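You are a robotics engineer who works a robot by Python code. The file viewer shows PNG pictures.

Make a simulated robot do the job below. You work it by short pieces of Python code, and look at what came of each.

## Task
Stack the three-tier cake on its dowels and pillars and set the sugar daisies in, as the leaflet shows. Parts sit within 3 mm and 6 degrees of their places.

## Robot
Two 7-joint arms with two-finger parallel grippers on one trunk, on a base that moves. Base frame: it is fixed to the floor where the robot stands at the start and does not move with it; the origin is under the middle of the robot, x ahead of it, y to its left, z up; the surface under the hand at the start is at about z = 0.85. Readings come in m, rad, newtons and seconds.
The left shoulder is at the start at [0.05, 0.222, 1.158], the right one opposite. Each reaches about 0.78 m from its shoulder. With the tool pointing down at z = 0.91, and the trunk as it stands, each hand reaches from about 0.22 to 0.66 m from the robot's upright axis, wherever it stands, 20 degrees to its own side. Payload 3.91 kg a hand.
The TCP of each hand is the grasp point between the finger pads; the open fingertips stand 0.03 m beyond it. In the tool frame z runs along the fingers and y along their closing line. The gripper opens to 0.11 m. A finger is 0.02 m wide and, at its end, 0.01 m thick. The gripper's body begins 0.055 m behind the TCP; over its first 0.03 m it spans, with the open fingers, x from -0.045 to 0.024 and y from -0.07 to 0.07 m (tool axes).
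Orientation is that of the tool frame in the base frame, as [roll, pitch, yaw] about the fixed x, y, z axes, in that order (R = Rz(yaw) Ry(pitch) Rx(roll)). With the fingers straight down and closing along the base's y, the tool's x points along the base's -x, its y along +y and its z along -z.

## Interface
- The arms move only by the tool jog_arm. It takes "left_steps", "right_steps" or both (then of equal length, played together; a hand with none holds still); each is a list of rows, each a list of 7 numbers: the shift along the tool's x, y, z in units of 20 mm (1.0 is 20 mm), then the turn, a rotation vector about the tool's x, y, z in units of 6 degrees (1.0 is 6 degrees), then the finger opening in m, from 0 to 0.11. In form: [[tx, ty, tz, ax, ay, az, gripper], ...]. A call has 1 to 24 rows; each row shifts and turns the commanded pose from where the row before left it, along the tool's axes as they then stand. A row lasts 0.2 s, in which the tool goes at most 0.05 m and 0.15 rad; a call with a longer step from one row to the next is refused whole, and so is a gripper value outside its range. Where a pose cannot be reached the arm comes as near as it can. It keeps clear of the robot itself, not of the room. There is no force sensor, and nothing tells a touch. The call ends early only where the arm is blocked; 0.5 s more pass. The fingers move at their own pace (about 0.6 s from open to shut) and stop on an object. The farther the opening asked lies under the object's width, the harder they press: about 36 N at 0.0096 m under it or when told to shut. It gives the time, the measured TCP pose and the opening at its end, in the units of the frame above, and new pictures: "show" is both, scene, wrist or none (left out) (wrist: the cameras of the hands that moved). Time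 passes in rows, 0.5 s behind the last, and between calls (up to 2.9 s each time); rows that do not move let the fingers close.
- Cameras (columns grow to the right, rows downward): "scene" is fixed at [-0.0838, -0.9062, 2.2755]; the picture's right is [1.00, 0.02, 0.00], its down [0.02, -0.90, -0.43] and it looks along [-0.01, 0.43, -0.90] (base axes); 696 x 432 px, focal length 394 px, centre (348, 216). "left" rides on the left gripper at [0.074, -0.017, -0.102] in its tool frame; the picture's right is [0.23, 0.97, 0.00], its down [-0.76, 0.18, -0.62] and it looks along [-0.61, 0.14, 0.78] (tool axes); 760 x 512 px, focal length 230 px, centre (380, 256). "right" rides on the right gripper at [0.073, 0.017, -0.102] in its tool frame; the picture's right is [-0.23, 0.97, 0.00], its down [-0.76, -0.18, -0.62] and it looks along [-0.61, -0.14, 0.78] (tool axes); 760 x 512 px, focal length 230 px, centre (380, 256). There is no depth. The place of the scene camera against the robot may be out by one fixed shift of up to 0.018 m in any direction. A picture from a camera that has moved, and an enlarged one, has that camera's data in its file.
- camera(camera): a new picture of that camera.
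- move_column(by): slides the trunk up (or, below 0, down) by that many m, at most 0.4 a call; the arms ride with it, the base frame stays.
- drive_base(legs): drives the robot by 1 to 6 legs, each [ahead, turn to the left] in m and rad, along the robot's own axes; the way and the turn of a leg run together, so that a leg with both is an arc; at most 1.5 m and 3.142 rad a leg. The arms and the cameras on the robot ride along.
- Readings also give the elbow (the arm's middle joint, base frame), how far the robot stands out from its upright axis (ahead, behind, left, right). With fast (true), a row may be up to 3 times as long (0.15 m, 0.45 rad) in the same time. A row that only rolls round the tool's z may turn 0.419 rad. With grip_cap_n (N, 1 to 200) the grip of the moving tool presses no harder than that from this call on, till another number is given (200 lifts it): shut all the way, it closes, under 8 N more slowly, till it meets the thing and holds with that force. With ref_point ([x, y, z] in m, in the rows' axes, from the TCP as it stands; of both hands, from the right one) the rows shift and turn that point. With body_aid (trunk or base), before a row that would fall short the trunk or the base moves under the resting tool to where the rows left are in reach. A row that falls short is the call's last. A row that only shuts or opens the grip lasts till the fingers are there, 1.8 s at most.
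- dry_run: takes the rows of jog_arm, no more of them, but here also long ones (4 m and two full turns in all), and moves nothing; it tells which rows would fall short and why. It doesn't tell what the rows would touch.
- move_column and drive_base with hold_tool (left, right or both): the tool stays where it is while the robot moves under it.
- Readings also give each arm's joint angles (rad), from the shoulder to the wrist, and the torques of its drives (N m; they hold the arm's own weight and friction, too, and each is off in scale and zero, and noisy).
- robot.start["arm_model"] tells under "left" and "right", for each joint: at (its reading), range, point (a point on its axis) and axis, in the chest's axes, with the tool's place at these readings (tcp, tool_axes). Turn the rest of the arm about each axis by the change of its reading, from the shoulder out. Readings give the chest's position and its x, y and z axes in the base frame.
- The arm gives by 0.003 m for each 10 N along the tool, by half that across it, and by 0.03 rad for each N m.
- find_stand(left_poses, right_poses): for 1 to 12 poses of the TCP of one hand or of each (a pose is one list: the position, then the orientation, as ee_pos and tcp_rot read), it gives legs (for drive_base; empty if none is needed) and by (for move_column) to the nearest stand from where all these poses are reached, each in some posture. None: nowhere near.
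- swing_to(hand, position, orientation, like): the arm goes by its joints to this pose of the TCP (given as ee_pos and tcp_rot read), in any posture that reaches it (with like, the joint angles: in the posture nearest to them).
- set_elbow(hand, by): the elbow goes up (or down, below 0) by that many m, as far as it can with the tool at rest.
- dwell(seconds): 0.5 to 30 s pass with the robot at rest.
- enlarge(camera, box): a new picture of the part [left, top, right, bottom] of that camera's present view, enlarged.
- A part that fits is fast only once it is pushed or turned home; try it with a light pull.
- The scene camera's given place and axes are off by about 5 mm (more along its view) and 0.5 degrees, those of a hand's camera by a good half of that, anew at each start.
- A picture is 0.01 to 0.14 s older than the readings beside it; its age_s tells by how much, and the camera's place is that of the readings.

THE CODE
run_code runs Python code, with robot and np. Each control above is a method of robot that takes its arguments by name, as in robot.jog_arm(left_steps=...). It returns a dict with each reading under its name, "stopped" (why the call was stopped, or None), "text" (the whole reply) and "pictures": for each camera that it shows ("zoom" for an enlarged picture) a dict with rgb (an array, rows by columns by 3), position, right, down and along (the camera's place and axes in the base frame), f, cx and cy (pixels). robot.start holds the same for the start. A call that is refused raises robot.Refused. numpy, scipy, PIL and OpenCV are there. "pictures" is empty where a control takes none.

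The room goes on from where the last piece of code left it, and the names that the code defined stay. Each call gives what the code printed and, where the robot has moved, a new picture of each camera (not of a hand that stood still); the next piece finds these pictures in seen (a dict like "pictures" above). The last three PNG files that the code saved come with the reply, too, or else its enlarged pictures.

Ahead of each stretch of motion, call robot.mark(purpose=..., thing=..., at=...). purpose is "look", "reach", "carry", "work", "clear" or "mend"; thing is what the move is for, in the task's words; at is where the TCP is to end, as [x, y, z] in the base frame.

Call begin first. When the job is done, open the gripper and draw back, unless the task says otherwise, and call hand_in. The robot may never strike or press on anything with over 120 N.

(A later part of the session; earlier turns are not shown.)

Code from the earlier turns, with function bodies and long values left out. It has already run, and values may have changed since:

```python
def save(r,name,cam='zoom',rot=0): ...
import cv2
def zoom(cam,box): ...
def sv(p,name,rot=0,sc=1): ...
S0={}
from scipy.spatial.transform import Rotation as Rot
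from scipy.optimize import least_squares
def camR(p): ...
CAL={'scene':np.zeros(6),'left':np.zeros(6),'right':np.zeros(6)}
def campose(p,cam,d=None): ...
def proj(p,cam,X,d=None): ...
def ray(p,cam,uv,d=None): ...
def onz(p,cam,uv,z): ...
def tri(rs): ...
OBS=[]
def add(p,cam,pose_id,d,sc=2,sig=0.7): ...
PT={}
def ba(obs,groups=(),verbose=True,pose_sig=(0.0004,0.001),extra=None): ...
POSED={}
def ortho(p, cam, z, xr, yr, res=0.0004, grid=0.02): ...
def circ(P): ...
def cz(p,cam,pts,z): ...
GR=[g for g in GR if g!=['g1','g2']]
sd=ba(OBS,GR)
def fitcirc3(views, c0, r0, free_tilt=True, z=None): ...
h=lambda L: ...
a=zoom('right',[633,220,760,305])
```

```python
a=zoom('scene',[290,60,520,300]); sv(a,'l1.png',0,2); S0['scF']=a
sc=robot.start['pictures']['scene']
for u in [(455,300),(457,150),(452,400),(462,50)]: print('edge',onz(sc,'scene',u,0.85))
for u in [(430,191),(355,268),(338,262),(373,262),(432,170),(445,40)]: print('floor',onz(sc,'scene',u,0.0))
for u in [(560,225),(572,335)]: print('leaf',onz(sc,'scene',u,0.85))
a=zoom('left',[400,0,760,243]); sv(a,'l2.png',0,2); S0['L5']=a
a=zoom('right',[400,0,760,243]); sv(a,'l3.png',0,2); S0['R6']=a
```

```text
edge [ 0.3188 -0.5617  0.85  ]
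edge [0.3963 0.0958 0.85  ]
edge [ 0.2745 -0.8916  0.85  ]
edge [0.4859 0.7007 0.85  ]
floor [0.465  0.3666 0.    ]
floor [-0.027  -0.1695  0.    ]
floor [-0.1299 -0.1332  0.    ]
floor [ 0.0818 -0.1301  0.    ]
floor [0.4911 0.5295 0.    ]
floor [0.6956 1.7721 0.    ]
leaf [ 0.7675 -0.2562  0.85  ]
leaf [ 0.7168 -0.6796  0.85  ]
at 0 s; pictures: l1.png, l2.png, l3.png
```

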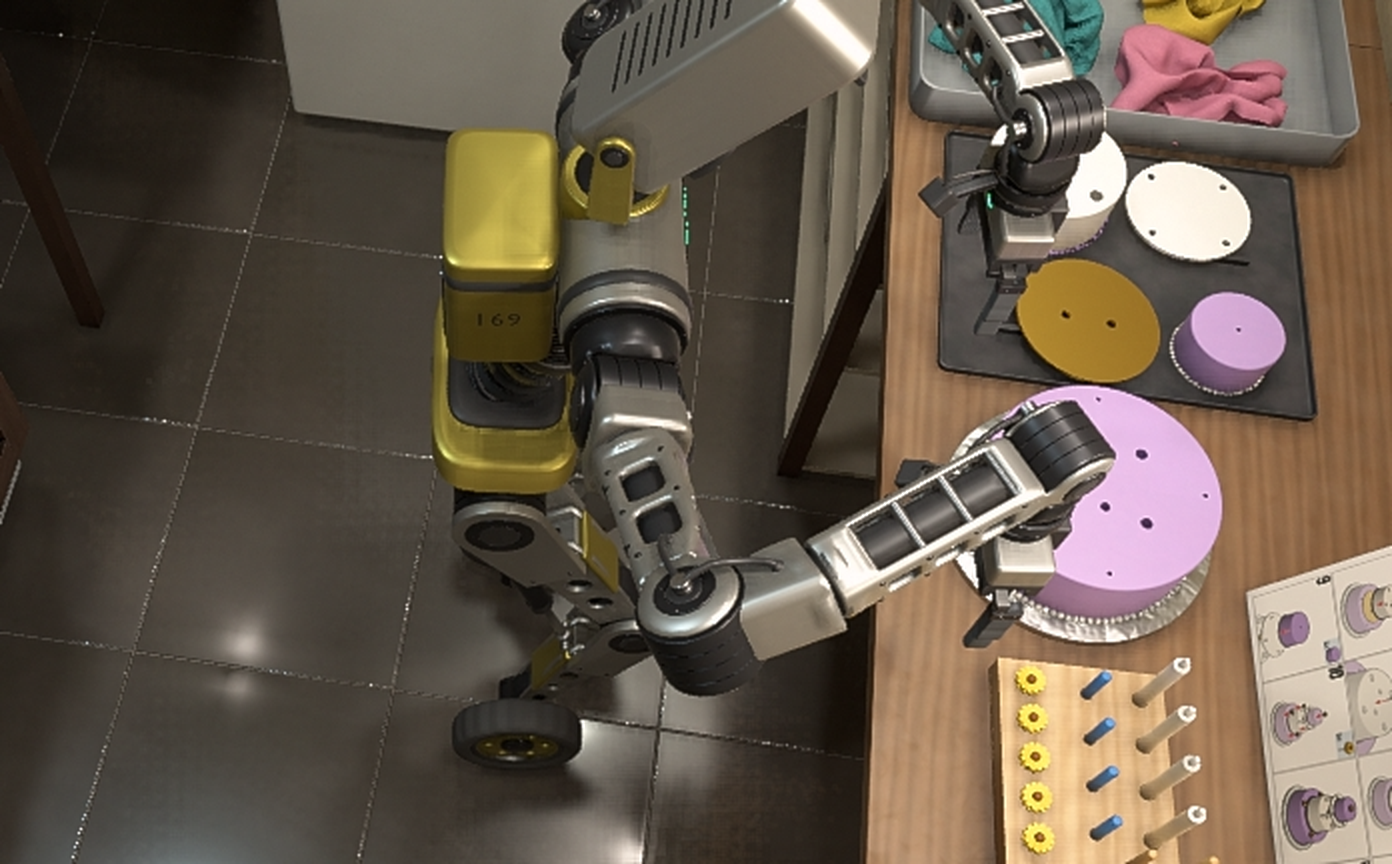

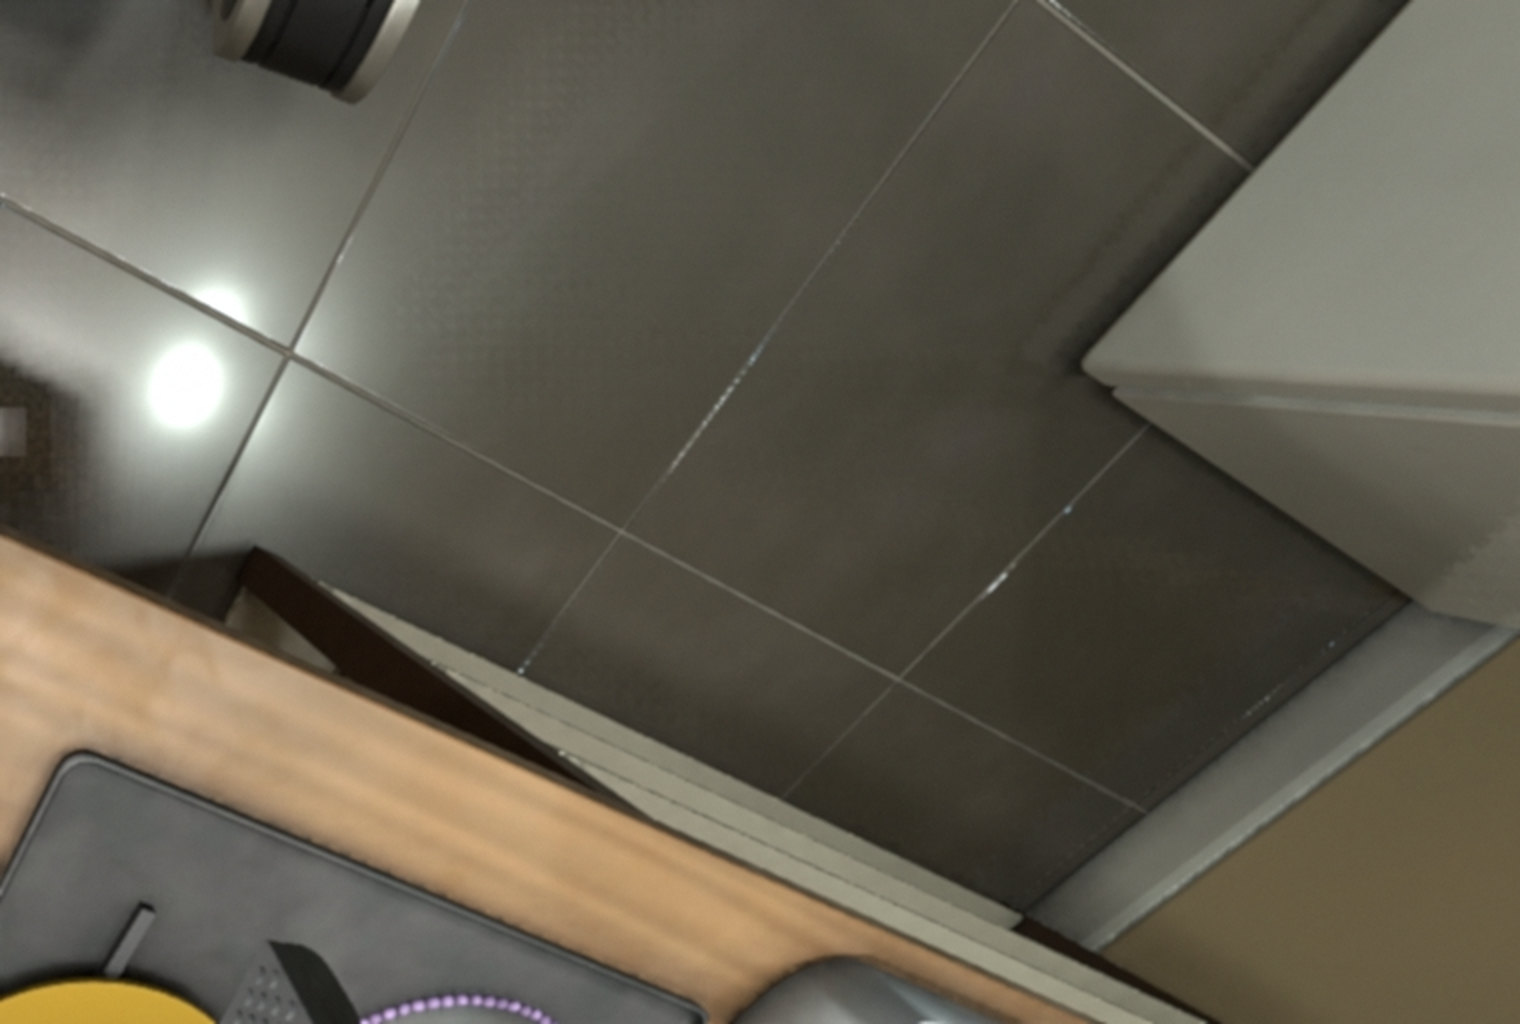

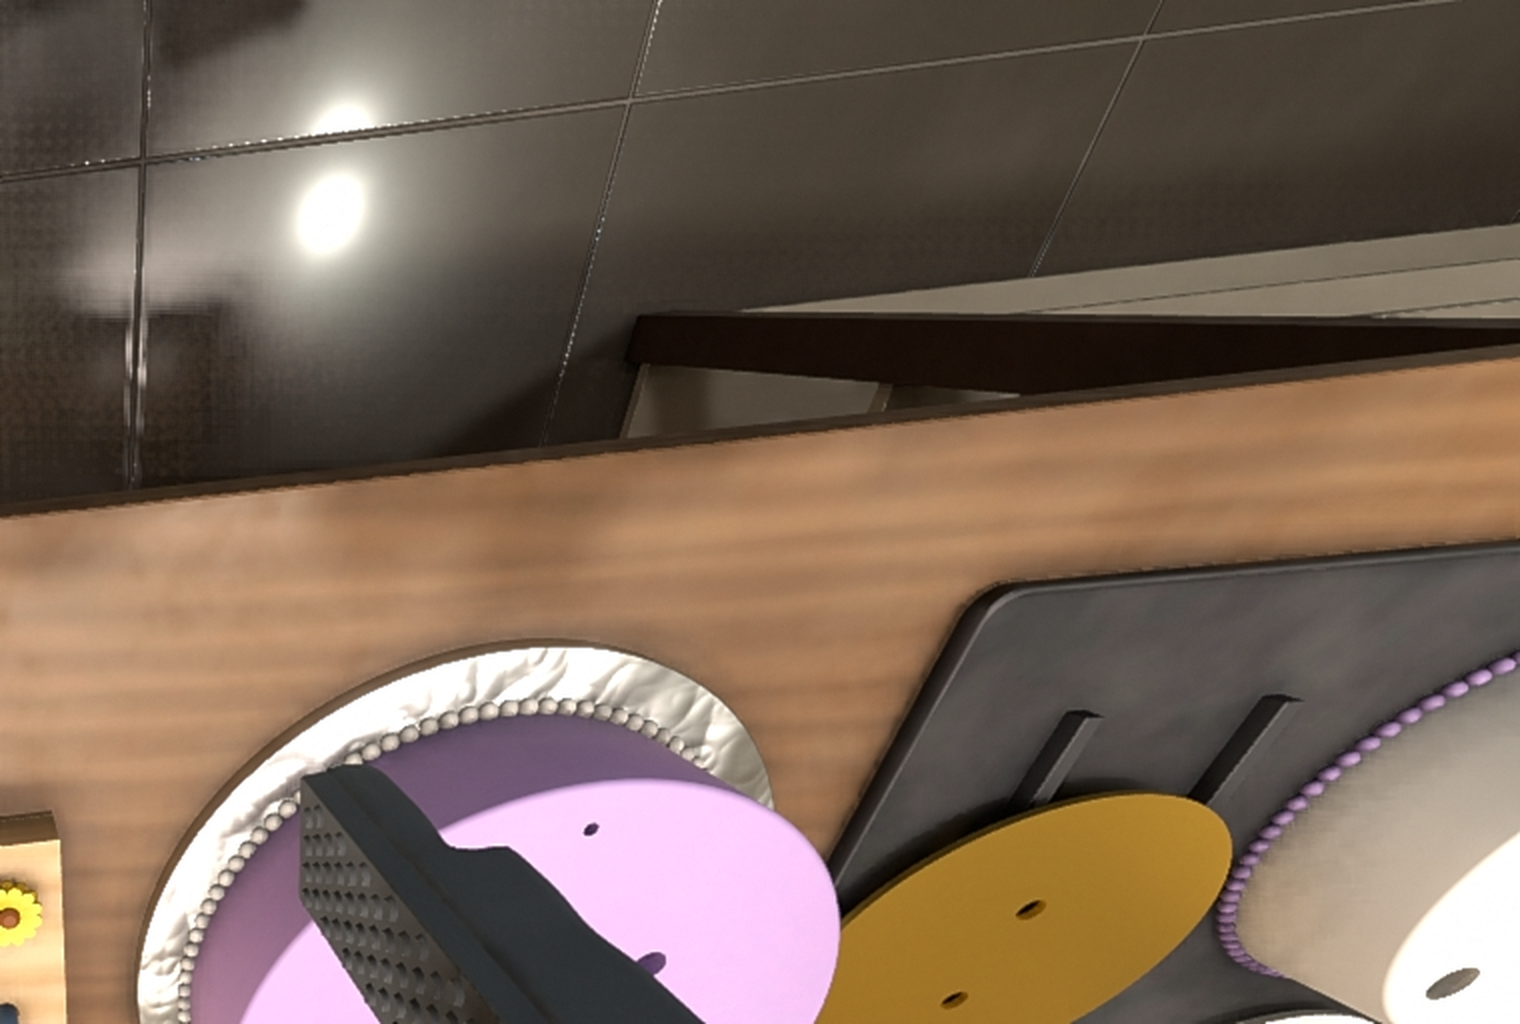

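```python
AM=robot.start['arm_model']
def fk(hand,q,full=False):
    m=AM[hand]; R=np.eye(3); t=np.zeros(3); pts=[]; axs=[]
    for i in range(7):
        a=np.array(m['axis'][i]); a=a/np.linalg.norm(a); p=np.array(m['point'][i])
        pts.append(R@p+t); axs.append(R@a)
        Ri=Rot.from_rotvec(a*(q[i]-m['at'][i])).as_matrix()
        t=R@(p-Ri@p)+t; R=R@Ri
    P=R@np.array(m['tcp'])+t; Rt=R@np.array(m['tool_axes']).T
    return (P,Rt,np.array(pts),np.array(axs)) if full else (P,Rt)
def Rz(a): return Rot.from_euler('z',a,degrees=True).as_matrix()
def toolR(az,tilt=0):
    # az: azimuth of tool x (camera side); tilt>0: wrist leans away from the camera side
    R0=np.array([[1,0,0],[0,-1,0],[0,0,-1.]])
    return Rz(az)@Rot.from_euler('y',-tilt,degrees=True).as_matrix()@R0
def rpy(R): return Rot.from_matrix(R).as_euler('xyz').tolist()
def Rof(r): return Rot.from_euler('xyz',r).as_matrix()
print(toolR(0,15))
def pose(p,R): return [float(v) for v in p]+rpy(R)
def fs(**k):
    r=robot.find_stand(**k); print(r['text'])
fs(right_poses=[pose([0.79,0.18,0.89],toolR(90))],left_poses=[pose([0.79,0.34,0.89],toolR(270))])
fs(right_poses=[pose([0.9,0.0,0.89],toolR(0))])
fs(right_poses=[pose([0.98,-0.2,0.89],toolR(0))])
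fs(right_poses=[pose([1.05,-0.2,0.89],toolR(0))])
fs(right_poses=[pose([0.583,-0.592,1.0],toolR(90)),pose([0.63,-0.133,1.1],toolR(90))])
for hnd in ('left','right'):
    print(np.round(fk(hnd,robot.start[hnd+'_joint angles'],True)[2],3))
# bin rim
a=zoom('left',[520,210,720,345]); sv(a,'l1.png',0,2); S0['L6']=a
a=zoom('scene',[450,0,620,110]); sv(a,'l2.png',0,2); S0['scG']=a
```

```text
[[ 0.9659  0.      0.2588]
 [ 0.     -1.      0.    ]
 [ 0.2588  0.     -0.9659]]
legs: None
by: None
legs: [[0.0, 0.244], [0.3092, 0.0], [0.0, 0.279]]
by: -0.2
legs: [[0.0, 0.244], [0.3092, 0.0], [0.0, 0.803]]
by: -0.2
legs: None
by: None
legs: [[0.0, -0.464], [0.1677, 0.0], [0.0, 0.726]]
by: 0.0
[[ 0.05   0.158  0.   ]
 [ 0.05   0.222  0.   ]
 [ 0.126  0.227  0.046]
 [ 0.306  0.22   0.153]
 [ 0.347  0.137  0.173]
 [ 0.4   -0.05   0.194]
 [ 0.4   -0.05   0.139]]
[[ 0.05  -0.158  0.   ]
 [ 0.05  -0.222  0.   ]
 [ 0.056 -0.304  0.035]
 [ 0.088 -0.49   0.126]
 [ 0.173 -0.467  0.159]
 [ 0.342 -0.384  0.211]
 [ 0.342 -0.383  0.156]]
at 0 s; pictures: scene, l1.png, l2.png
```

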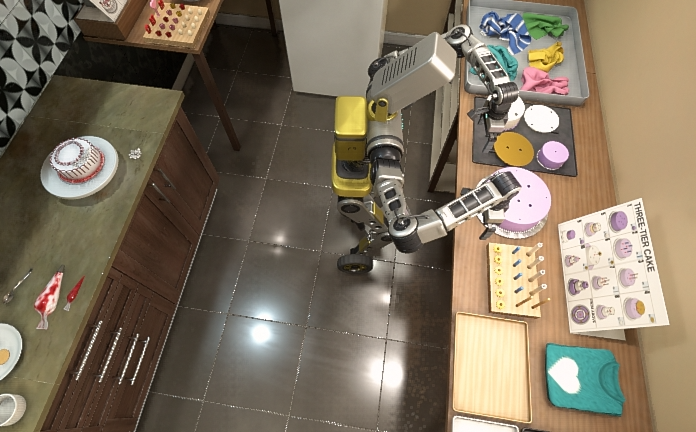

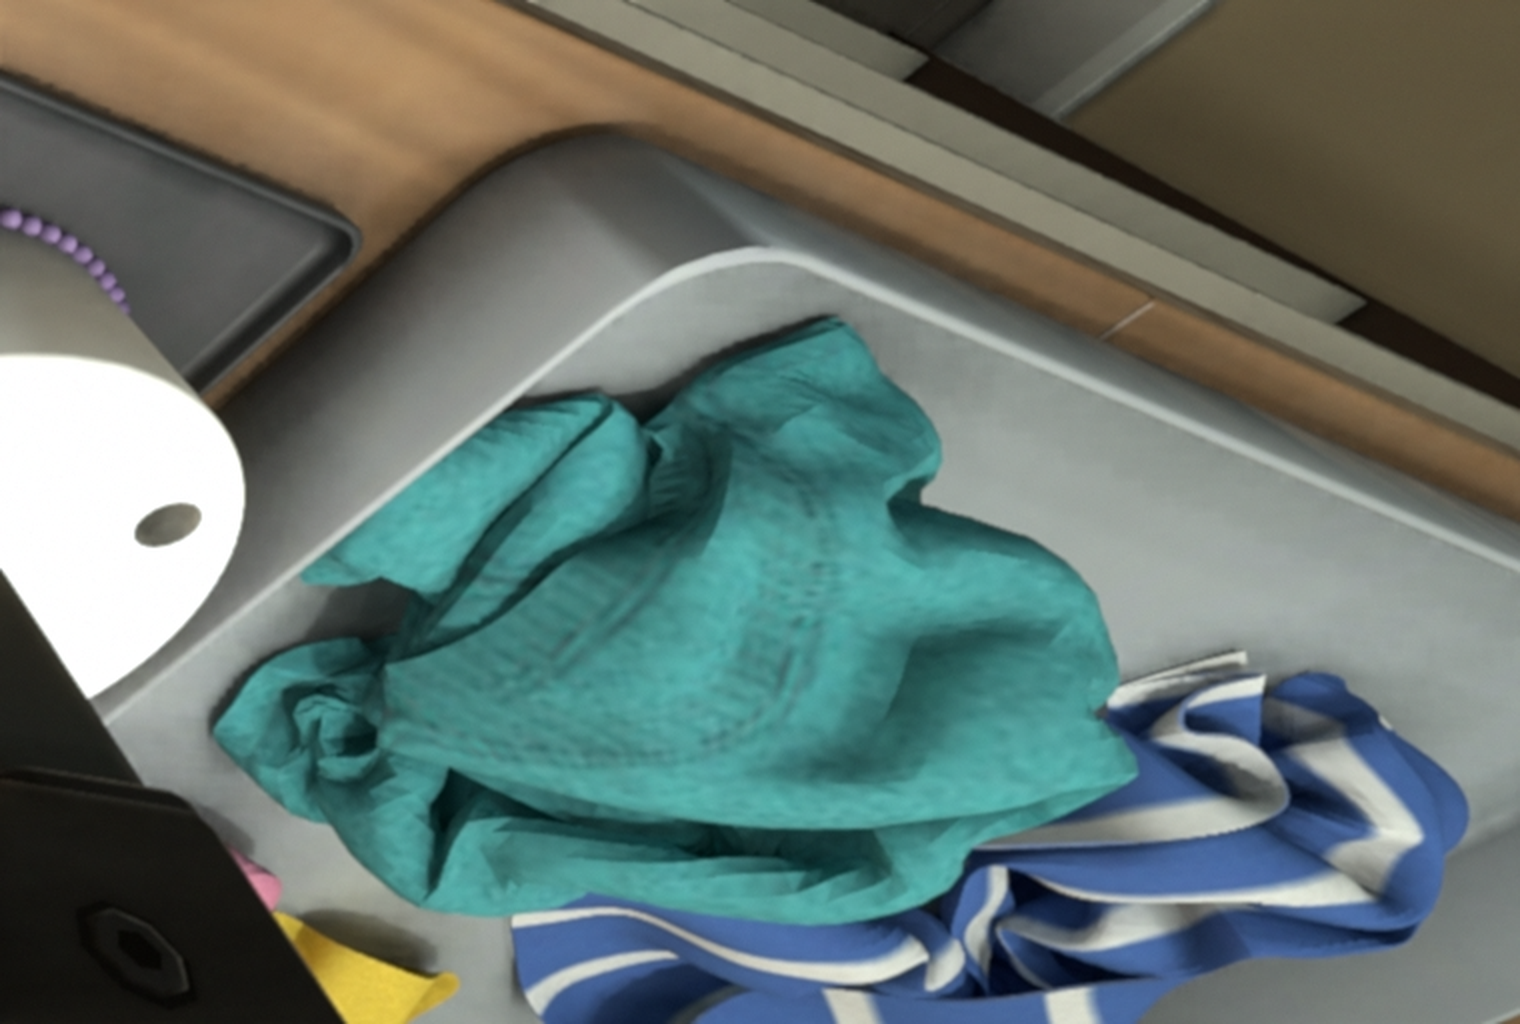

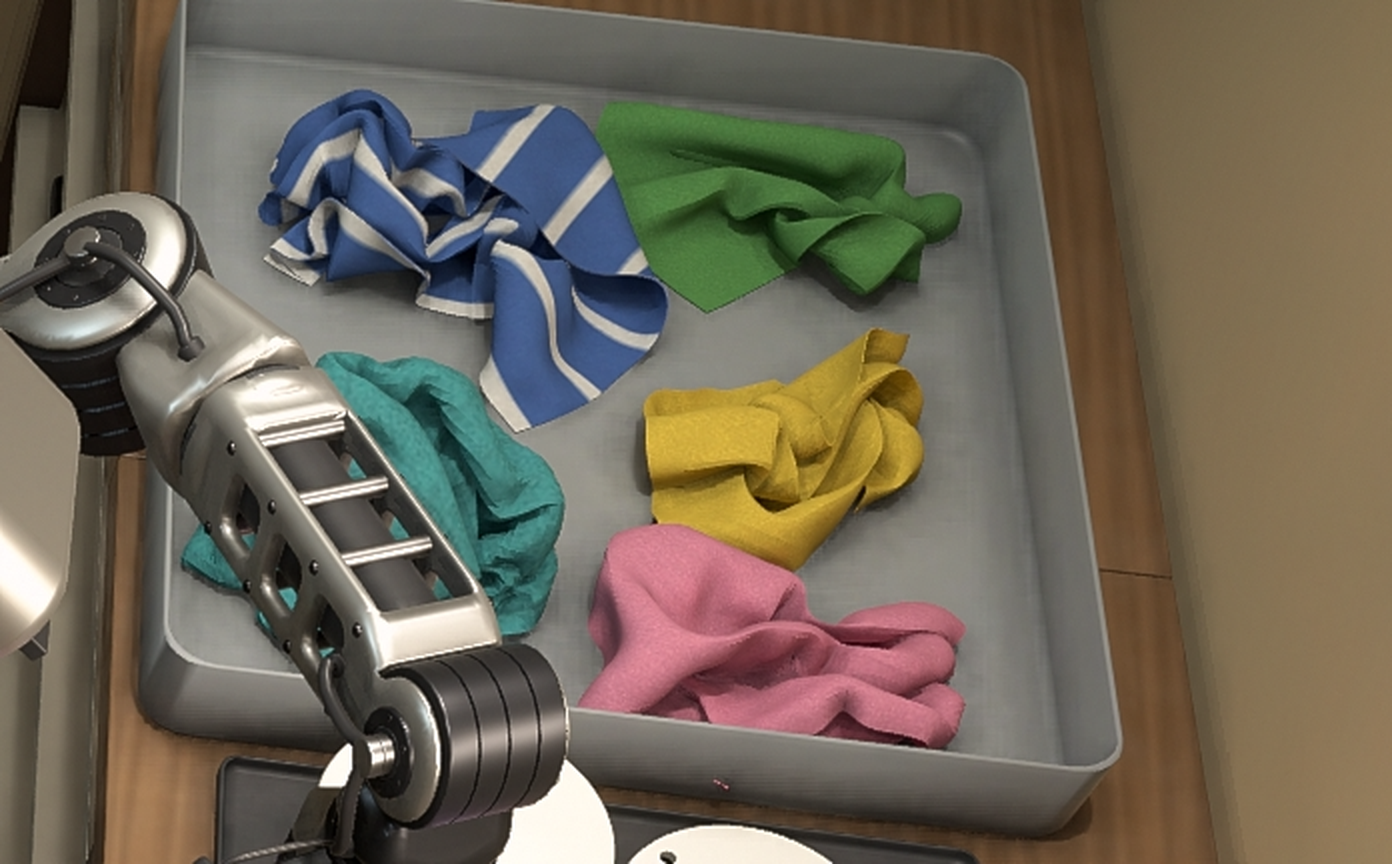

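```python
for z in (0.90,0.92,0.94):
    a1=[onz(S0['scG'],'scene',np.array(u)/2,z) for u in [(220,668),(1060,768)]]
    b1=[onz(S0['L6'],'left',np.array(u)/2,z) for u in [(600,322),(120,712)]]
    d=(a1[1]-a1[0])[:2]; d/=np.linalg.norm(d); n=np.array([-d[1],d[0]])
    print(z,a1,[round(float((b[:2]-a1[0][:2])@n),4) for b in b1])
def blob(p,uv,rad,dark=True,chan=None):
    # dark blob near uv -> subpixel contour
    from scipy import ndimage as ndi
    im=p['rgb'].astype(float); g=im.mean(2) if chan is None else im[...,chan]
    x0,y0=int(max(uv[0]-rad,0)),int(max(uv[1]-rad,0)); w=g[y0:int(uv[1]+rad)+1,x0:int(uv[0]+rad)+1]
    U=4; W=cv2.resize(w,None,fx=U,fy=U,interpolation=cv2.INTER_CUBIC)
    bg=np.median(np.r_[w[0],w[-1],w[:,0],w[:,-1]])
    c=(int((uv[1]-y0)*U),int((uv[0]-x0)*U)); fg=np.median(W[c[0]-U:c[0]+U+1,c[1]-U:c[1]+U+1])
    m=(W<(bg+fg)/2) if fg<bg else (W>(bg+fg)/2)
    lab,_=ndi.label(m); m=ndi.binary_fill_holes(lab==lab[c])
    cs,_=cv2.findContours(m.astype('u1'),cv2.RETR_EXTERNAL,cv2.CHAIN_APPROX_NONE)
    C=max(cs,key=len)[:,0,:].astype(float)
    return (C+0.5)/U+[x0,y0]
def hole(p,cam,uv,rad,z):
    C=blob(p,uv,rad); return circ([onz(p,cam,u,z) for u in C[::3]])
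print('blue hole',hole(S0['scB'],'scene',(825/2,254/2),18,0.9412),hole(S0['R2'],'right',(572/2,879/2),17,0.9412))
print('wood hole',hole(S0['scB'],'scene',(705/2,429/2),18,0.9412),hole(S0['L1'],'left',(807/2,748/2),17,0.9412))
print('daisy hole',hole(S0['R2'],'right',(898/2,366/2),14,0.9412))
print('pillar hole',hole(S0['R5'],'right',(1328/2,163/2),45,0.9229))
print('plate hole',hole(S0['R5'],'right',(565/2,401/2),22,0.8688))
def wid(p,cam,a,b,X): 
    o,v1=ray(p,cam,np.array(a)/2); o,v2=ray(p,cam,np.array(b)/2); return np.linalg.norm(X-o)*np.arccos(v1@v2)
print('blue d',wid(S0['R1'],'right',(965,660),(1015,660),PT['B2']),'wood',wid(S0['R1'],'right',(245,940),(293,957),PT['W1']),'pillar',wid(S0['R1'],'right',(986,940),(1055,940),PT['P2']-[0,0,0.035]),'daisy',wid(S0['R1'],'right',(947,340),(1081,340),PT['D2']))
print('gold hole',wid(S0['L4'],'left',(733,668),(796,668),PT['g1']))
```

```text
0.9 [array([0.4983, 0.4218, 0.9   ]), array([0.9735, 0.3549, 0.9   ])] [0.004, 0.0049]
0.92 [array([0.4899, 0.4024, 0.92  ]), array([0.9582, 0.3365, 0.92  ])] [-0.0035, -0.0026]
0.94 [array([0.4815, 0.383 , 0.94  ]), array([0.9429, 0.3181, 0.94  ])] [-0.011, -0.0101]
blue hole (array([ 0.6278, -0.1338]), np.float64(0.006401982310747167), np.float64(0.0003129299338029811)) (array([ 0.6181, -0.2178]), np.float64(0.006347848227024149), np.float64(0.00016289584587232068))
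wood hole (array([ 0.5775, -0.1986]), np.float64(0.005260800684366228), np.float64(0.00020140116980840034)) (array([ 0.5842, -0.1428]), np.float64(0.005012666214283599), np.float64(0.0001648702360524659))
daisy hole (array([ 0.4748, -0.158 ]), np.float64(0.002571791385702768), np.float64(0.000147849740930653))
pillar hole (array([0.6498, 0.2357]), np.float64(0.008457934023185119), np.float64(0.0002707556810802869))
plate hole (array([0.7384, 0.2247]), np.float64(0.004714201451440616), np.float64(0.0001761805586066867))
blue d 0.011395874051357618 wood 0.01008064782405854 pillar 0.01626673084823195 daisy 0.030080778547558355
gold hole 0.011402496935463684
at 0 s; pictures: none, as the robot has not moved
```

```python
wc=np.array([0.6127,0.2863,0.9229])
for az in (81,261,-9,171):
    X=wc+0.028*np.array([np.cos(np.radians(az)),np.sin(np.radians(az)),0])
    print(az,proj(S0['L2'],'left',X)*2,proj(S0['scD'],'scene',X)*2,proj(robot.start['pictures']['right'],'right',X))
print(proj(S0['L2'],'left',wc)*2,proj(S0['scD'],'scene',wc)*2)
```

```text
81 [1178.1286  824.3192] [430.262 301.972] [812.3616 208.9709]
261 [1020.0155  771.4422] [430.5249 419.7155] [777.3289 211.1659]
-9 [1032.2717  860.4219] [507.9065 370.8725] [778.4838 224.1461]
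171 [1172.5843  731.8253] [353.0449 350.0283] [812.5952 194.7044]
[1100.1262  798.2332] [430.3925 360.4392]
at 0 s; pictures: none, as the robot has not moved
```

```python
def dirv(az): return np.array([np.cos(np.radians(az)),np.sin(np.radians(az)),0.])
def ik(hand,P,R,q0,sw=None,it=60):
    # P,R in chest frame; sw = wanted elbow swivel (deg; 0 = straight out, + up)
    q=np.array(q0,float); lim=np.array(AM[hand]['range'])
    for _ in range(it):
        p,Rt,pts,axs=fk(hand,q,True)
        e=np.r_[P-p,0.3*Rot.from_matrix(R@Rt.T).as_rotvec()]
        J=np.vstack([np.cross(axs,p-pts).T,0.3*axs.T])
        if sw is not None:
            s0=swiv(hand,pts); g=np.array([(swiv(hand,fk(hand,q+1e-4*np.eye(7)[i],True)[2])-s0)/1e-4 if i<4 else 0 for i in range(7)])
            J=np.vstack([J,0.1*g]); e=np.r_[e,0.1*(np.radians(sw)-s0)]
        dq=J.T@np.linalg.solve(J@J.T+1e-5*np.eye(len(e)),e); dq*=min(1,0.4/np.abs(dq).max())
        q+=dq
        if np.abs(e).max()<1e-4: break
    q=(q-lim.mean(1)+np.pi)%(2*np.pi)-np.pi+lim.mean(1)
    return q,np.abs(e).max(),np.minimum(q-lim[:,0],lim[:,1]-q)
def swiv(hand,pts):
    S,E,W=pts[1],pts[3],pts[5]; d=(W-S)/np.linalg.norm(W-S); out=np.cross([0,0,1],d)*(1 if hand=='left' else -1); out/=np.linalg.norm(out)
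    up=np.array([0,0,1.])-d*d[2]; up/=np.linalg.norm(up); return np.arctan2((E-S)@up,(E-S)@out)
for hnd in ('left','right'): print(hnd,np.degrees(swiv(hnd,fk(hnd,robot.start[hnd+'_joint angles'],True)[2])))
def vgrip(c,az,r,gap,tilt,zc=0.026):
    # hand at azimuth az of the disc, camera inward; pad edge (x=+0.01,z=zc) touches the rim at height c[2]
    R=toolR(az+180,tilt); rho=np.sqrt(r*r-gap*gap/4)
    return np.array(c)+rho*dirv(az)-R@np.array([0.01,0,zc]),R
CK=np.array([0.581,-0.171,0.941])
KEY=[('right','B1',[0.549,-0.388,0.952],toolR(84)),('right','B1up',[0.549,-0.388,1.06],toolR(84)),('right','W2',[0.583,-0.592,1.15],toolR(84)),('right','bNW',[0.544,-0.123,0.97],toolR(84)),('right','mN',[0.584,-0.143,1.15],toolR(84)),
('right','D1',[0.49,-0.376,0.915],toolR(84)),('right','pilSW',[0.532,-0.21,1.16],toolR(84)),('right','topD',[0.581,-0.171,1.2],toolR(84)),('right','DW',[0.467,-0.157,0.975],toolR(173,-15)),('right','DN',[0.594,-0.056,0.975],toolR(83,-15)),('right','DE',[0.695,-0.184,0.975],toolR(-7,-15))]
for nm,c,az,r in [('gold',[0.639,0.096,0.862],-8.5,0.088),('goldP',[0.581,-0.171,1.03],84,0.088),('wt',[0.613,0.286,0.89],82,0.0835),('plate',[0.79,0.261,0.865],82,0.076),('plateP',[0.581,-0.171,1.11],84,0.076),('top',[0.791,0.056,0.88],84,0.054),('topP',[0.581,-0.171,1.13],84,0.054)]:
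    t=28 if nm.startswith('top') else 15
    KEY.append(('left',nm,*vgrip(c,az,r,0.07,t))); KEY.append(('right',nm,*vgrip(c,az+180,r,0.07,t)))
def study(x,y,hd,zc=1.158,sws=(15,45)):
    print('stand',x,y,hd,zc)
    for hand,nm,P,R in KEY:
        Pc=Rz(-hd)@(np.array(P)-[x,y,zc]); Rc=Rz(-hd)@R; s=''
        for sw in sws:
            q0=[0.6,1.2,0.3,1.4,-1.2,1.6,0] if hand=='right' else [0.6,1.2,-0.3,1.4,1.2,1.6,0]
            q0=robot.start['right_joint angles'][:6]+[0] if hand=='right' else robot.start['left_joint angles'][:6]+[0]
            q,e,m=ik(hand,Pc,Rc,q0,sw); s+=' | %s e%.3f m%.2f(j%d)'%(np.round(q,1),e,m.min(),m.argmin()+1)
        print(hand[0],nm.ljust(6),s)
study(0.22,0.02,12)
```

```text
left 20.727531238109655
right 5.041164391349187
stand 0.22 0.02 12 1.158
r B1      | [ 1.1  2.  -1.3  2.2 -1.5  1.3 -1.1] e0.000 m0.34(j4) | [ 0.3  2.2 -0.9  2.2 -1.2  0.9 -1.2] e0.000 m0.33(j2)
r B1up    | [ 0.8  2.1 -0.8  2.1 -1.2  1.5 -1.1] e0.000 m0.40(j4) | [ 0.4  2.5 -0.7  2.1 -0.9  1.1 -1.4] e0.000 m0.09(j2)
r W2      | [ 0.4  2.1 -0.5  1.1 -1.2  1.7 -1.9] e0.000 m0.27(j6) | [ 0.1  2.3 -0.7  1.1 -0.7  1.5 -2.1] e0.000 m0.29(j2)
r bNW     | [-1.1  2.1  1.   2.4 -1.5  1.3  0.1] e0.000 m0.07(j4) | [-0.6  2.5  0.4  2.4 -1.3  0.8 -0.1] e0.000 m0.07(j4)
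r mN      | [-0.5  2.1  1.   2.1 -0.9  1.6 -0.3] e0.000 m0.36(j6) | [-0.1  2.5  0.4  2.1 -0.7  1.3 -0.6] e0.000 m0.08(j2)
r D1      | [ 1.3  2.1 -1.6  2.3 -1.7  1.3 -1. ] e0.000 m0.16(j4) | [ 0.5  2.2 -1.2  2.3 -1.5  0.8 -1. ] e0.000 m0.16(j4)
r pilSW   | [ 0.2  2.1  0.4  2.2 -0.8  1.7 -0.5] e0.000 m0.27(j4) | [ 0.3  2.5  0.   2.2 -0.6  1.4 -0.8] e0.000 m0.04(j2)
r topD    | [-0.3  2.2  0.9  2.  -0.8  1.8 -0.4] e0.000 m0.26(j6) | [ 0.1  2.5  0.3  2.  -0.6  1.5 -0.8] e0.000 m0.05(j2)
r DW      | [-0.9  2.   0.9  2.9 -1.8  1.4 -1.1] e0.000 m-0.39(j4) | [-0.4  2.4  0.4  2.9 -1.8  0.9 -1. ] e0.000 m-0.39(j4)
r DN      | [-1.3  2.5  1.3  2.1 -1.4  1.6  0.1] e0.000 m-0.15(j1) | [-0.9  2.8  0.8  2.1 -1.1  1.2  0. ] e0.000 m-0.19(j2)
r DE      | [-1.2  2.2  1.1  1.6 -1.2  1.5  0.9] e0.000 m-0.08(j1) | [-0.8  2.4  0.4  1.6 -0.8  1.2  0.7] e0.000 m0.13(j2)
l gold    | [ 1.4 -0.4 -1.1  0.1 -2.1  1.7 -2.9] e0.128 m-0.02(j2) | [ 1.4 -0.5 -2.2  0.  -1.   1.7 -3. ] e0.379 m-0.07(j2)
r gold    | [-1.5  3.1  1.2  1.9 -1.9  1.4  2.3] e0.000 m-0.50(j2) | [-1.1  3.3  0.9  1.9 -1.6  1.   2.4] e0.000 m-0.71(j2)
l goldP   | [ 1.9 -0.1 -1.6  1.4 -1.2  1.3 -0.4] e0.000 m0.27(j2) | [ 2.2 -0.2 -2.   1.4 -0.7  1.  -0.6] e0.000 m0.20(j2)
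r goldP   | [ 0.6  2.  -0.5  2.2 -1.   1.3 -0.9] e0.000 m0.28(j4) | [ 0.2  2.4 -0.5  2.2 -0.6  0.9 -1.3] e0.000 m0.15(j2)
l wt      | [ 1.7  0.9 -2.   1.5 -1.2  1.2 -1.4] e0.000 m0.61(j3) | [ 2.1  0.7 -2.6  1.5 -0.7  0.9 -1.7] e0.000 m-0.05(j3)
r wt      | [-1.5  3.1  1.3  1.6 -1.6  1.   0.3] e0.000 m-0.49(j2) | [-1.2  3.2  0.9  1.6 -1.1  0.7  0.2] e0.000 m-0.66(j2)
l plate   | [ 1.4  0.2  2.8 -0.2  0.5  1.5 -1.8] e0.197 m-0.26(j4) | [ 1.5  0.1 -2.5 -0.  -0.4  1.5 -1.9] e0.338 m-0.06(j4)
r plate   | [-1.6  3.2  1.3  0.7 -1.3  1.1 -0.5] e0.000 m-0.63(j2) | [-1.5  3.3  0.8  0.7 -0.7  0.9 -0.6] e0.000 m-0.72(j2)
l plateP  | [ 2.  -0.2 -1.5  1.3 -1.1  1.4 -0.4] e0.000 m0.22(j2) | [ 2.3 -0.2 -1.9  1.3 -0.6  1.2 -0.6] e0.000 m0.18(j2)
r plateP  | [ 0.5  2.1 -0.2  2.1 -0.8  1.4 -0.9] e0.000 m0.39(j4) | [ 0.3  2.5 -0.3  2.1 -0.4  1.2 -1.3] e0.000 m0.03(j2)
l top     | [ 1.5 -0.3  3.1  0.1  0.5  1.4 -1.7] e0.004 m-0.54(j3) | [ 1.5 -0.2  2.3 -0.1  1.3  1.4 -1.6] e0.200 m-0.11(j4)
r top     | [-1.6  2.5  1.2  1.4 -1.2  0.9 -0.7] e0.000 m-0.41(j1) | [-1.2  2.7  0.7  1.4 -0.5  0.6 -1.1] e0.000 m-0.11(j2)
l topP    | [ 2.  -0.1 -1.5  1.3 -1.   1.2 -0.4] e0.000 m0.28(j2) | [ 2.3 -0.2 -1.9  1.3 -0.4  1.  -0.7] e0.000 m0.23(j2)
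r topP    | [ 0.5  2.1 -0.3  2.1 -0.6  1.3 -1. ] e0.000 m0.41(j4) | [ 0.3  2.5 -0.4  2.1 -0.2  1.1 -1.4] e0.000 m0.02(j2)
at 0 s; pictures: none, as the robot has not moved
```

```python
import time
_A={h:np.array(AM[h]['axis'])/np.linalg.norm(AM[h]['axis'],axis=1)[:,None] for h in AM}
_K={h:[np.array([[0,-a[2],a[1]],[a[2],0,-a[0]],[-a[1],a[0],0]]) for a in _A[h]] for h in AM}
_K2={h:[k@k for k in _K[h]] for h in AM}; _P={h:np.array(AM[h]['point']) for h in AM}; I3=np.eye(3)
LIM=np.array(AM['left']['range'])
def fk(hand,q,full=False):
    m=AM[hand]; R=I3; t=np.zeros(3); pts=np.zeros((7,3)); axs=np.zeros((7,3))
    for i in range(7):
        p=_P[hand][i]; pts[i]=R@p+t; axs[i]=R@_A[hand][i]; d=q[i]-m['at'][i]
        R=R@(I3+np.sin(d)*_K[hand][i]+(1-np.cos(d))*_K2[hand][i]); t=pts[i]-R@p
    P=R@np.array(m['tcp'])+t; Rt=R@np.array(m['tool_axes']).T
    return (P,Rt,pts,axs) if full else (P,Rt)
def ik(hand,P,R,q0,sw=None,it=40):
    q=np.array(q0,float)
    for _ in range(it):
        p,Rt,pts,axs=fk(hand,q,True)
        e=np.r_[P-p,0.3*Rot.from_matrix(R@Rt.T).as_rotvec()]
        J=np.vstack([np.cross(axs,p-pts).T,0.3*axs.T])
        if sw is not None:
            s0=swiv(hand,pts); d=pts[5]-pts[1]; d/=np.linalg.norm(d); r=pts[3]-pts[1]; r-=d*(r@d); tt=np.cross(d,r)*(1 if hand=='left' else -1)/(r@r)
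            g=np.zeros(7); g[:3]=np.cross(axs[:3],pts[3]-pts[:3])@tt
            J=np.vstack([J,0.1*g]); e=np.r_[e,0.1*(np.radians(sw)-s0)]
        if np.abs(e).max()<2e-4: break
        dq=J.T@np.linalg.solve(J@J.T+1e-5*np.eye(len(e)),e); q+=dq*min(1,0.4/np.abs(dq).max())
    q=(q-LIM.mean(1)+np.pi)%(2*np.pi)-np.pi+LIM.mean(1)
    return q,np.abs(e).max(),np.minimum(q-LIM[:,0],LIM[:,1]-q)
def study(x,y,hd,zc=1.158,sws=(-45,-30,-15,0,15,30,45),keys=None):
    print('stand',x,y,hd,zc)
    for hand,nm,P,R in (keys or KEY):
        Pc=Rz(-hd)@(np.array(P)-[x,y,zc]); Rc=Rz(-hd)@R; s=''; best=(-9,None)
        for sw in sws:
            q,e,m=ik(hand,Pc,Rc,[1.3,0.6,-1.3,1.5,-1.3,1.5,0],sw)
            mm=m.min() if e<1e-3 else -1
            s+=' %5.2f/%d'%(mm,m.argmin()+1)
            if mm>best[0]: best=(mm,q)
        print(hand[0],nm.ljust(6),s,np.round(best[1],1))
t0=time.time()
study(0.25,0.02,4,1.2); study(0.15,0.01,4,1.2,keys=KEY[:11]); print(time.time()-t0)
```

```text
stand 0.25 0.02 4 1.2
r B1      -0.14/6  0.07/6  0.29/6  0.33/4  0.33/4 -0.48/1 -0.15/1 [ 1.9  1.8 -2.1  2.2 -1.7  1.5 -1. ]
r B1up    -0.34/6 -0.11/6  0.13/6  0.33/4  0.33/4 -0.58/1 -0.38/1 [ 1.3  1.8 -1.1  2.2 -1.4  1.6 -1. ]
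r W2      -0.25/6 -0.10/6 -0.87/1 -0.62/1  0.36/6  0.45/2 -0.21/1 [ 0.2  2.1 -0.5  1.3 -1.   1.5 -1.9]
r bNW     -0.22/6  0.01/6  0.09/4  0.09/4  0.09/4  0.09/4  0.01/3 [ 2.1  0.7 -2.3  2.4 -1.6  1.   0.1]
r mN      -0.44/6 -0.21/6  0.02/6  0.24/6  0.34/4  0.30/3  0.04/3 [ 2.3  0.9 -1.9  2.2 -1.   1.6 -0.2]
r D1      -0.07/6  0.12/6  0.18/4  0.18/4  0.18/4 -0.89/1 -0.36/1 [ 1.9  2.  -2.2  2.3 -1.9  1.4 -1. ]
r pilSW   -0.40/6 -0.19/6  0.02/6  0.17/4  0.05/1 -0.20/1 -0.34/3 [ 2.4  1.2 -1.8  2.3 -1.   1.8 -0.3]
r topD    -0.46/6 -0.25/6 -0.04/6  0.16/6  0.34/6  0.13/1 -0.06/1 [ 2.6  1.  -2.   2.1 -0.9  1.7 -0.3]
r DW      -0.35/4 -0.35/4 -0.35/4 -0.35/4 -0.35/4 -0.35/4 -0.35/4 [ 2.3  0.5 -2.6  2.9 -2.2  1.  -0.6]
r DN      -0.40/6 -0.20/6  0.02/6  0.24/6  0.47/6  0.46/3  0.26/3 [ 1.7  0.4 -1.9  2.  -1.5  1.5  0.2]
r DE      -0.21/6 -0.03/6  0.16/6  0.35/6  0.54/6  0.28/3  0.00/3 [ 1.7  0.8 -1.9  1.6 -1.2  1.5  0.9]
l gold     0.12/6  0.22/6  0.33/6  0.45/6  0.43/2  0.38/2  0.19/3 [ 1.3  0.1 -1.7  0.9 -1.5  1.6 -2.5]
r gold     0.03/6  0.15/6  0.31/6  0.35/2  0.28/2  0.18/2  0.06/2 [ 1.4 -0.1 -1.9  1.8 -2.1  1.5  2.2]
l goldP    0.06/6  0.24/6  0.43/2  0.46/2  0.45/2  0.41/2  0.33/2 [ 1.6  0.1 -1.5  1.7 -1.5  1.4 -0.1]
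r goldP   -0.13/6  0.11/6  0.23/4  0.23/4 -0.41/1 -0.35/3 -0.31/3 [-0.1  1.4  0.3  2.3 -1.4  1.7 -0.7]
l wt       0.07/6  0.26/6  0.46/6  0.67/6  0.57/3  0.04/3 -0.27/3 [ 1.   1.2 -1.3  1.8 -1.5  1.3 -1.3]
r wt       0.28/2  0.33/2  0.35/2  0.33/2  0.29/2  0.22/2  0.12/2 [ 1.2 -0.1 -1.6  1.5 -2.   1.3  0.2]
l plate    0.36/6  0.45/6  0.54/6  0.64/6  0.72/4  0.45/3  0.17/3 [ 1.4  0.6 -1.8  0.8 -1.1  1.3 -1.7]
r plate    0.08/2  0.10/2  0.12/2  0.12/2  0.10/2  0.07/2  0.03/2 [ 1.3 -0.3 -1.5  0.5 -1.7  1.2 -0.6]
l plateP  -0.05/6  0.13/6  0.33/6  0.39/2  0.41/2  0.40/2  0.35/2 [ 1.9  0.  -1.6  1.6 -1.2  1.3 -0.2]
r plateP  -0.18/6  0.05/6  0.26/6 -0.27/3 -0.53/3 -0.51/3 -0.41/3 [ 1.3  1.5 -0.8  2.2 -1.1  1.7 -0.6]
l top      0.49/6  0.61/6  0.71/2  0.72/2  0.69/3  0.42/3  0.17/3 [ 1.3  0.3 -1.6  0.9 -1.2  1.2 -1.3]
r top      0.58/6  0.73/6  0.88/2  0.89/2  0.66/3  0.39/3  0.13/3 [ 1.3  0.5 -1.6  1.3 -1.4  1.  -0.7]
l topP     0.16/6  0.32/2  0.40/2  0.45/2  0.47/2  0.45/2  0.40/2 [ 1.9  0.1 -1.6  1.7 -1.1  1.1 -0.2]
r topP     0.01/6  0.23/6  0.31/4  0.31/4 -0.50/3 -0.42/1 -0.35/1 [ 0.3  1.8  0.   2.2 -0.9  1.4 -0.8]
stand 0.15 0.01 4 1.2
r B1      -0.06/6  0.12/6  0.32/6  0.52/6  0.04/3 -0.41/3 -0.55/3 [ 0.8  1.4 -0.9  1.9 -1.7  1.5 -1. ]
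r B1up    -0.27/6 -0.06/6  0.15/6  0.36/6 -0.33/3 -0.56/3 -0.45/3 [ 2.3  1.4 -2.2  1.9 -1.5  1.6 -1. ]
r W2      -0.11/6 -0.01/6  0.09/6  0.20/6 -0.03/3 -0.35/3 -0.55/3 [ 2.3  1.2 -2.2  0.9 -1.5  1.8 -1.8]
r bNW     -0.14/6  0.06/6  0.27/6  0.48/4  0.48/4  0.30/3  0.06/3 [ 1.8  0.8 -2.   2.  -1.5  1.3 -0.2]
r mN      -0.39/6 -0.19/6  0.02/6  0.22/6  0.41/6  0.37/3  0.10/3 [ 2.2  0.7 -1.9  1.8 -1.1  1.6 -0.4]
r D1      -0.03/6  0.16/6  0.36/6 -0.37/3 -0.24/1 -0.40/3 -0.36/3 [-0.3  1.2  0.2  2.1 -1.9  1.6 -1. ]
r pilSW   -0.44/6 -0.22/6  0.00/6  0.21/6  0.41/6  0.09/3 -0.16/3 [ 2.5  1.  -2.1  2.  -1.1  1.6 -0.5]
r topD    -0.45/6 -0.25/6 -0.05/6  0.14/6  0.32/6  0.32/3  0.05/3 [ 2.3  0.8 -1.9  1.7 -1.   1.7 -0.5]
r DW      -0.17/6 -0.02/4 -0.02/4 -0.02/4 -0.02/4 -0.02/4 -0.05/3 [ 2.2  0.8 -2.4  2.5 -1.9  1.1 -1.2]
r DN      -0.27/6 -0.12/6  0.06/6  0.24/6  0.43/6  0.46/3  0.24/3 [ 1.9  0.3 -2.1  1.6 -1.3  1.4 -0.2]
r DE      -0.07/6  0.04/6  0.17/6  0.30/6  0.43/6  0.41/3  0.13/3 [ 1.6  0.5 -1.9  1.  -1.2  1.6  0.7]
1.3285391330718994
at 0 s; pictures: none, as the robot has not moved
```

```python
K2=[('right','B1',[0.549,-0.388,0.952],toolR(-6)),('right','B1up',[0.549,-0.388,1.06],toolR(-6)),('right','W2',[0.583,-0.592,1.07],toolR(-6)),('right','bNW',[0.544,-0.123,0.97],toolR(-6)),('right','bSW',[0.534,-0.208,1.06],toolR(-6)),('right','mN',[0.584,-0.143,1.13],toolR(-6))]+KEY[5:11]+[('left','wait',[0.72,0.12,1.1],toolR(172))]
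study(0.26,0.03,-26,1.158,keys=K2)
study(0.26,0.03,6,1.158,keys=KEY[11:])
def arc(legs,x=0,y=0,h=0):
    for s,a in legs:
        c=s*np.sinc(a/2/np.pi); x+=c*np.cos(h+a/2); y+=c*np.sin(h+a/2); h+=a
    return x,y,np.degrees(h)
print(arc([[0.12,0.36],[0.145,-0.81]]))
r=robot.dry_run(right_steps=[[0,0,0.5,0,0,0,0.11]]); print(r)
```

```text
stand 0.26 0.03 -26 1.158
r B1      -0.13/6  0.05/6  0.25/6  0.46/6  0.57/3  0.21/3 -0.06/3 [ 1.9  0.9 -2.   1.8 -1.4  1.3  0.5]
r B1up    -0.31/6 -0.11/6  0.09/6  0.29/6  0.49/6  0.20/3 -0.06/3 [ 2.1  0.9 -2.   1.8 -1.2  1.5  0.4]
r W2      -0.01/6  0.07/6  0.17/6  0.27/6  0.36/6  0.27/3 -0.02/3 [ 1.9  0.7 -2.   0.8 -1.3  1.6 -0.3]
r bNW     -0.22/6 -0.01/6  0.21/6  0.43/6  0.48/4  0.48/4  0.40/3 [ 2.   0.2 -2.   2.  -1.3  1.1  1.3]
r bSW     -0.37/6 -0.15/6  0.08/6  0.30/6  0.47/4  0.47/4  0.32/3 [ 2.3  0.5 -2.   2.  -1.1  1.3  1. ]
r mN      -0.41/6 -0.21/6 -0.01/6  0.18/6  0.37/6  0.54/6  0.53/1 [ 2.3  0.3 -1.8  1.7 -0.9  1.5  1. ]
r D1      -0.12/6  0.08/6  0.29/6  0.48/4  0.48/4  0.08/3 -0.18/3 [ 1.8  1.1 -2.1  2.  -1.6  1.3 -1. ]
r pilSW   -0.47/6 -0.26/6 -0.06/6  0.14/6  0.33/6  0.50/6  0.33/1 [ 2.4  0.5 -1.9  1.9 -0.8  1.5 -0.7]
r topD    -0.49/6 -0.30/6 -0.11/6  0.06/6  0.23/6  0.38/6  0.42/1 [ 2.5  0.3 -2.   1.6 -0.6  1.5 -0.9]
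r DW      -0.27/6 -0.05/6 -0.02/4 -0.02/4 -0.02/4 -0.02/4 -0.02/4 [ 2.4  0.3 -2.2  2.5 -1.7  0.8 -1.4]
r DN      -0.35/6 -0.19/6 -0.01/6  0.18/6  0.29/2  0.24/2  0.17/2 [ 1.8 -0.1 -1.7  1.6 -1.4  1.6 -0.2]
r DE      -0.14/6 -0.02/6  0.10/6  0.22/6  0.34/6  0.37/2  0.30/2 [ 1.8 -0.  -2.   1.  -1.   1.6  0.5]
l wait    -0.42/6 -0.20/6  0.02/6  0.24/6  0.31/3 -0.04/3 -0.28/3 [ 2.5  1.  -2.3  2.  -1.1  1.6 -2.1]
stand 0.26 0.03 6 1.158
l gold     0.03/6  0.14/6  0.26/6  0.38/6  0.40/2  0.36/2  0.23/3 [ 1.5  0.  -1.9  1.  -1.3  1.5 -2.5]
r gold    -0.11/6  0.03/6  0.21/6  0.40/6  0.35/2  0.26/2  0.15/2 [ 1.4  0.  -1.8  2.  -2.   1.6  2.3]
l goldP   -0.00/6  0.19/6  0.34/2  0.38/2  0.39/2  0.36/2  0.31/2 [ 1.9 -0.  -1.6  1.7 -1.2  1.2 -0.1]
r goldP   -0.17/6  0.06/6  0.22/4  0.22/4  0.22/4 -0.53/1 -0.40/1 [-0.8  1.4  1.2  2.3 -1.2  1.7 -0.7]
l wt      -0.00/6  0.20/6  0.41/6  0.62/6  0.45/3 -0.02/3 -0.30/3 [ 1.3  1.2 -1.4  1.8 -1.4  1.4 -1.3]
r wt       0.26/6  0.39/2  0.42/2  0.42/2  0.38/2  0.31/2  0.21/2 [ 1.3  0.  -1.5  1.7 -1.9  1.4  0.3]
l plate    0.26/6  0.37/6  0.48/6  0.59/6  0.70/6  0.42/3  0.14/3 [ 1.5  0.6 -1.9  0.9 -1.1  1.3 -1.6]
r plate    0.24/2  0.29/2  0.32/2  0.32/2  0.30/2  0.26/2  0.19/2 [ 1.4 -0.1 -1.6  0.9 -1.5  1.2 -0.4]
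l plateP  -0.09/6  0.08/6  0.24/2  0.31/2  0.34/2  0.34/2  0.30/2 [ 2.  -0.1 -1.5  1.5 -1.1  1.4 -0.2]
r plateP  -0.20/6  0.01/6  0.21/6  0.33/4 -0.60/1 -0.55/1 -0.49/1 [ 0.4  1.9  0.   2.2 -0.9  1.6 -0.7]
l top      0.43/6  0.55/6  0.68/6  0.70/2  0.68/2  0.43/3  0.18/3 [ 1.4  0.3 -1.6  1.  -1.2  1.2 -1.2]
r top      0.48/6  0.65/6  0.82/6  0.97/3  0.66/3  0.36/3  0.11/3 [ 1.4  0.6 -1.6  1.5 -1.4  1.  -0.6]
l topP     0.10/2  0.21/2  0.30/2  0.37/2  0.40/2  0.40/2  0.36/2 [ 2.  -0.  -1.5  1.6 -1.   1.2 -0.2]
r topP    -0.00/6  0.19/6  0.36/4  0.36/4  0.36/4 -0.59/1 -0.51/1 [ 0.6  1.9 -0.1  2.2 -0.7  1.5 -0.8]
(np.float64(0.2583503817966552), np.float64(0.015021787672586644), np.float64(-25.78310078088705))
{'stopped': None, 'text': 'every row is in reach', 'every row is in reach': '', 'pictures': {}}
at 0 s; pictures: scene
```

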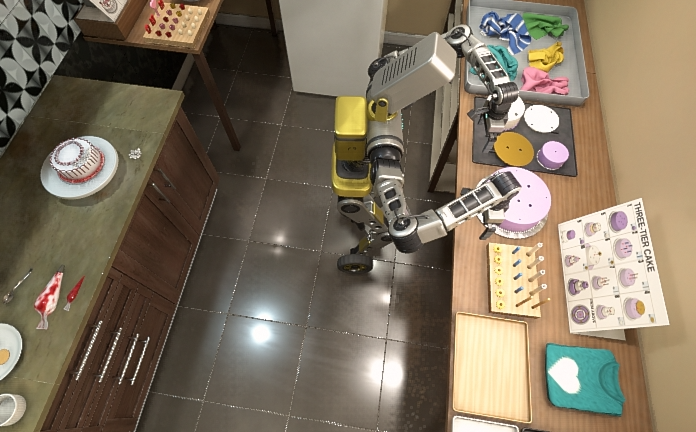

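```python
LAST=robot.start
def show(r):
    global LAST; LAST=r
    print('t',r['t'],'stopped',r['stopped'])
    for h in ('left','right'):
        print(h,r[h+'_ee_pos'],np.round(np.degrees(r[h+'_tcp_rot']),2),'gap',r[h+'_finger_gap'],'q',r[h+'_joint angles'])
    print('chest',r['chest position'],r['robot x, y, heading'])
legs=[[0.12,0.42],[0.147,-0.87]]; print(arc(legs))
robot.mark(purpose='reach',thing='blue dowel',at=[0.549,-0.388,0.952])
r=robot.drive_base(legs=legs); print(r['text']); LAST=r
```

```text
(np.float64(0.25889461890351484), np.float64(0.022695696649609673), np.float64(-25.783100780887047))
t: 8.0
left_ee_pos: [0.5993, -0.1768, 1.1618]
left_tcp_rot: [-3.141, 0.001, 2.742]
left_finger_gap: 0.1103
left_joint angles: [2.112, 0.058, -1.618, 1.337, -1.04, 1.679, -1.845]
left_joint torques: [11.91, 3.29, 4.01, -3.79, 0.18, 0.02, -0.01]
left_elbow: [0.6172, 0.1105, 1.3143]
right_ee_pos: [0.4157, -0.4609, 1.1803]
right_tcp_rot: [-3.141, 0.0, 2.74]
right_finger_gap: 0.11
right_joint angles: [-0.168, 1.988, 0.593, 1.799, -1.059, 1.84, -2.684]
right_joint torques: [5.56, 12.5, 7.9, -3.2, 0.06, 0.04, 0.07]
right_elbow: [0.1389, -0.4576, 1.2829]
trunk travel left (down, up): [-0.4, 0.082]
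robot x, y, heading: [0.252, 0.0272, -0.402]
stands out: [0.445, 0.293, 0.293, 0.56]
chest position: [0.2508, 0.0259, 1.1584]
chest axes: [[0.9204, -0.3911, 0.0], [0.3911, 0.9204, 0.0], [0.0, 0.0, 1.0]]
stopped in leg 2: the robot was blocked (the scanner: something stands in the base's way); the commanded pose is now the measured one
at 8 s; pictures: scene, right, left
```

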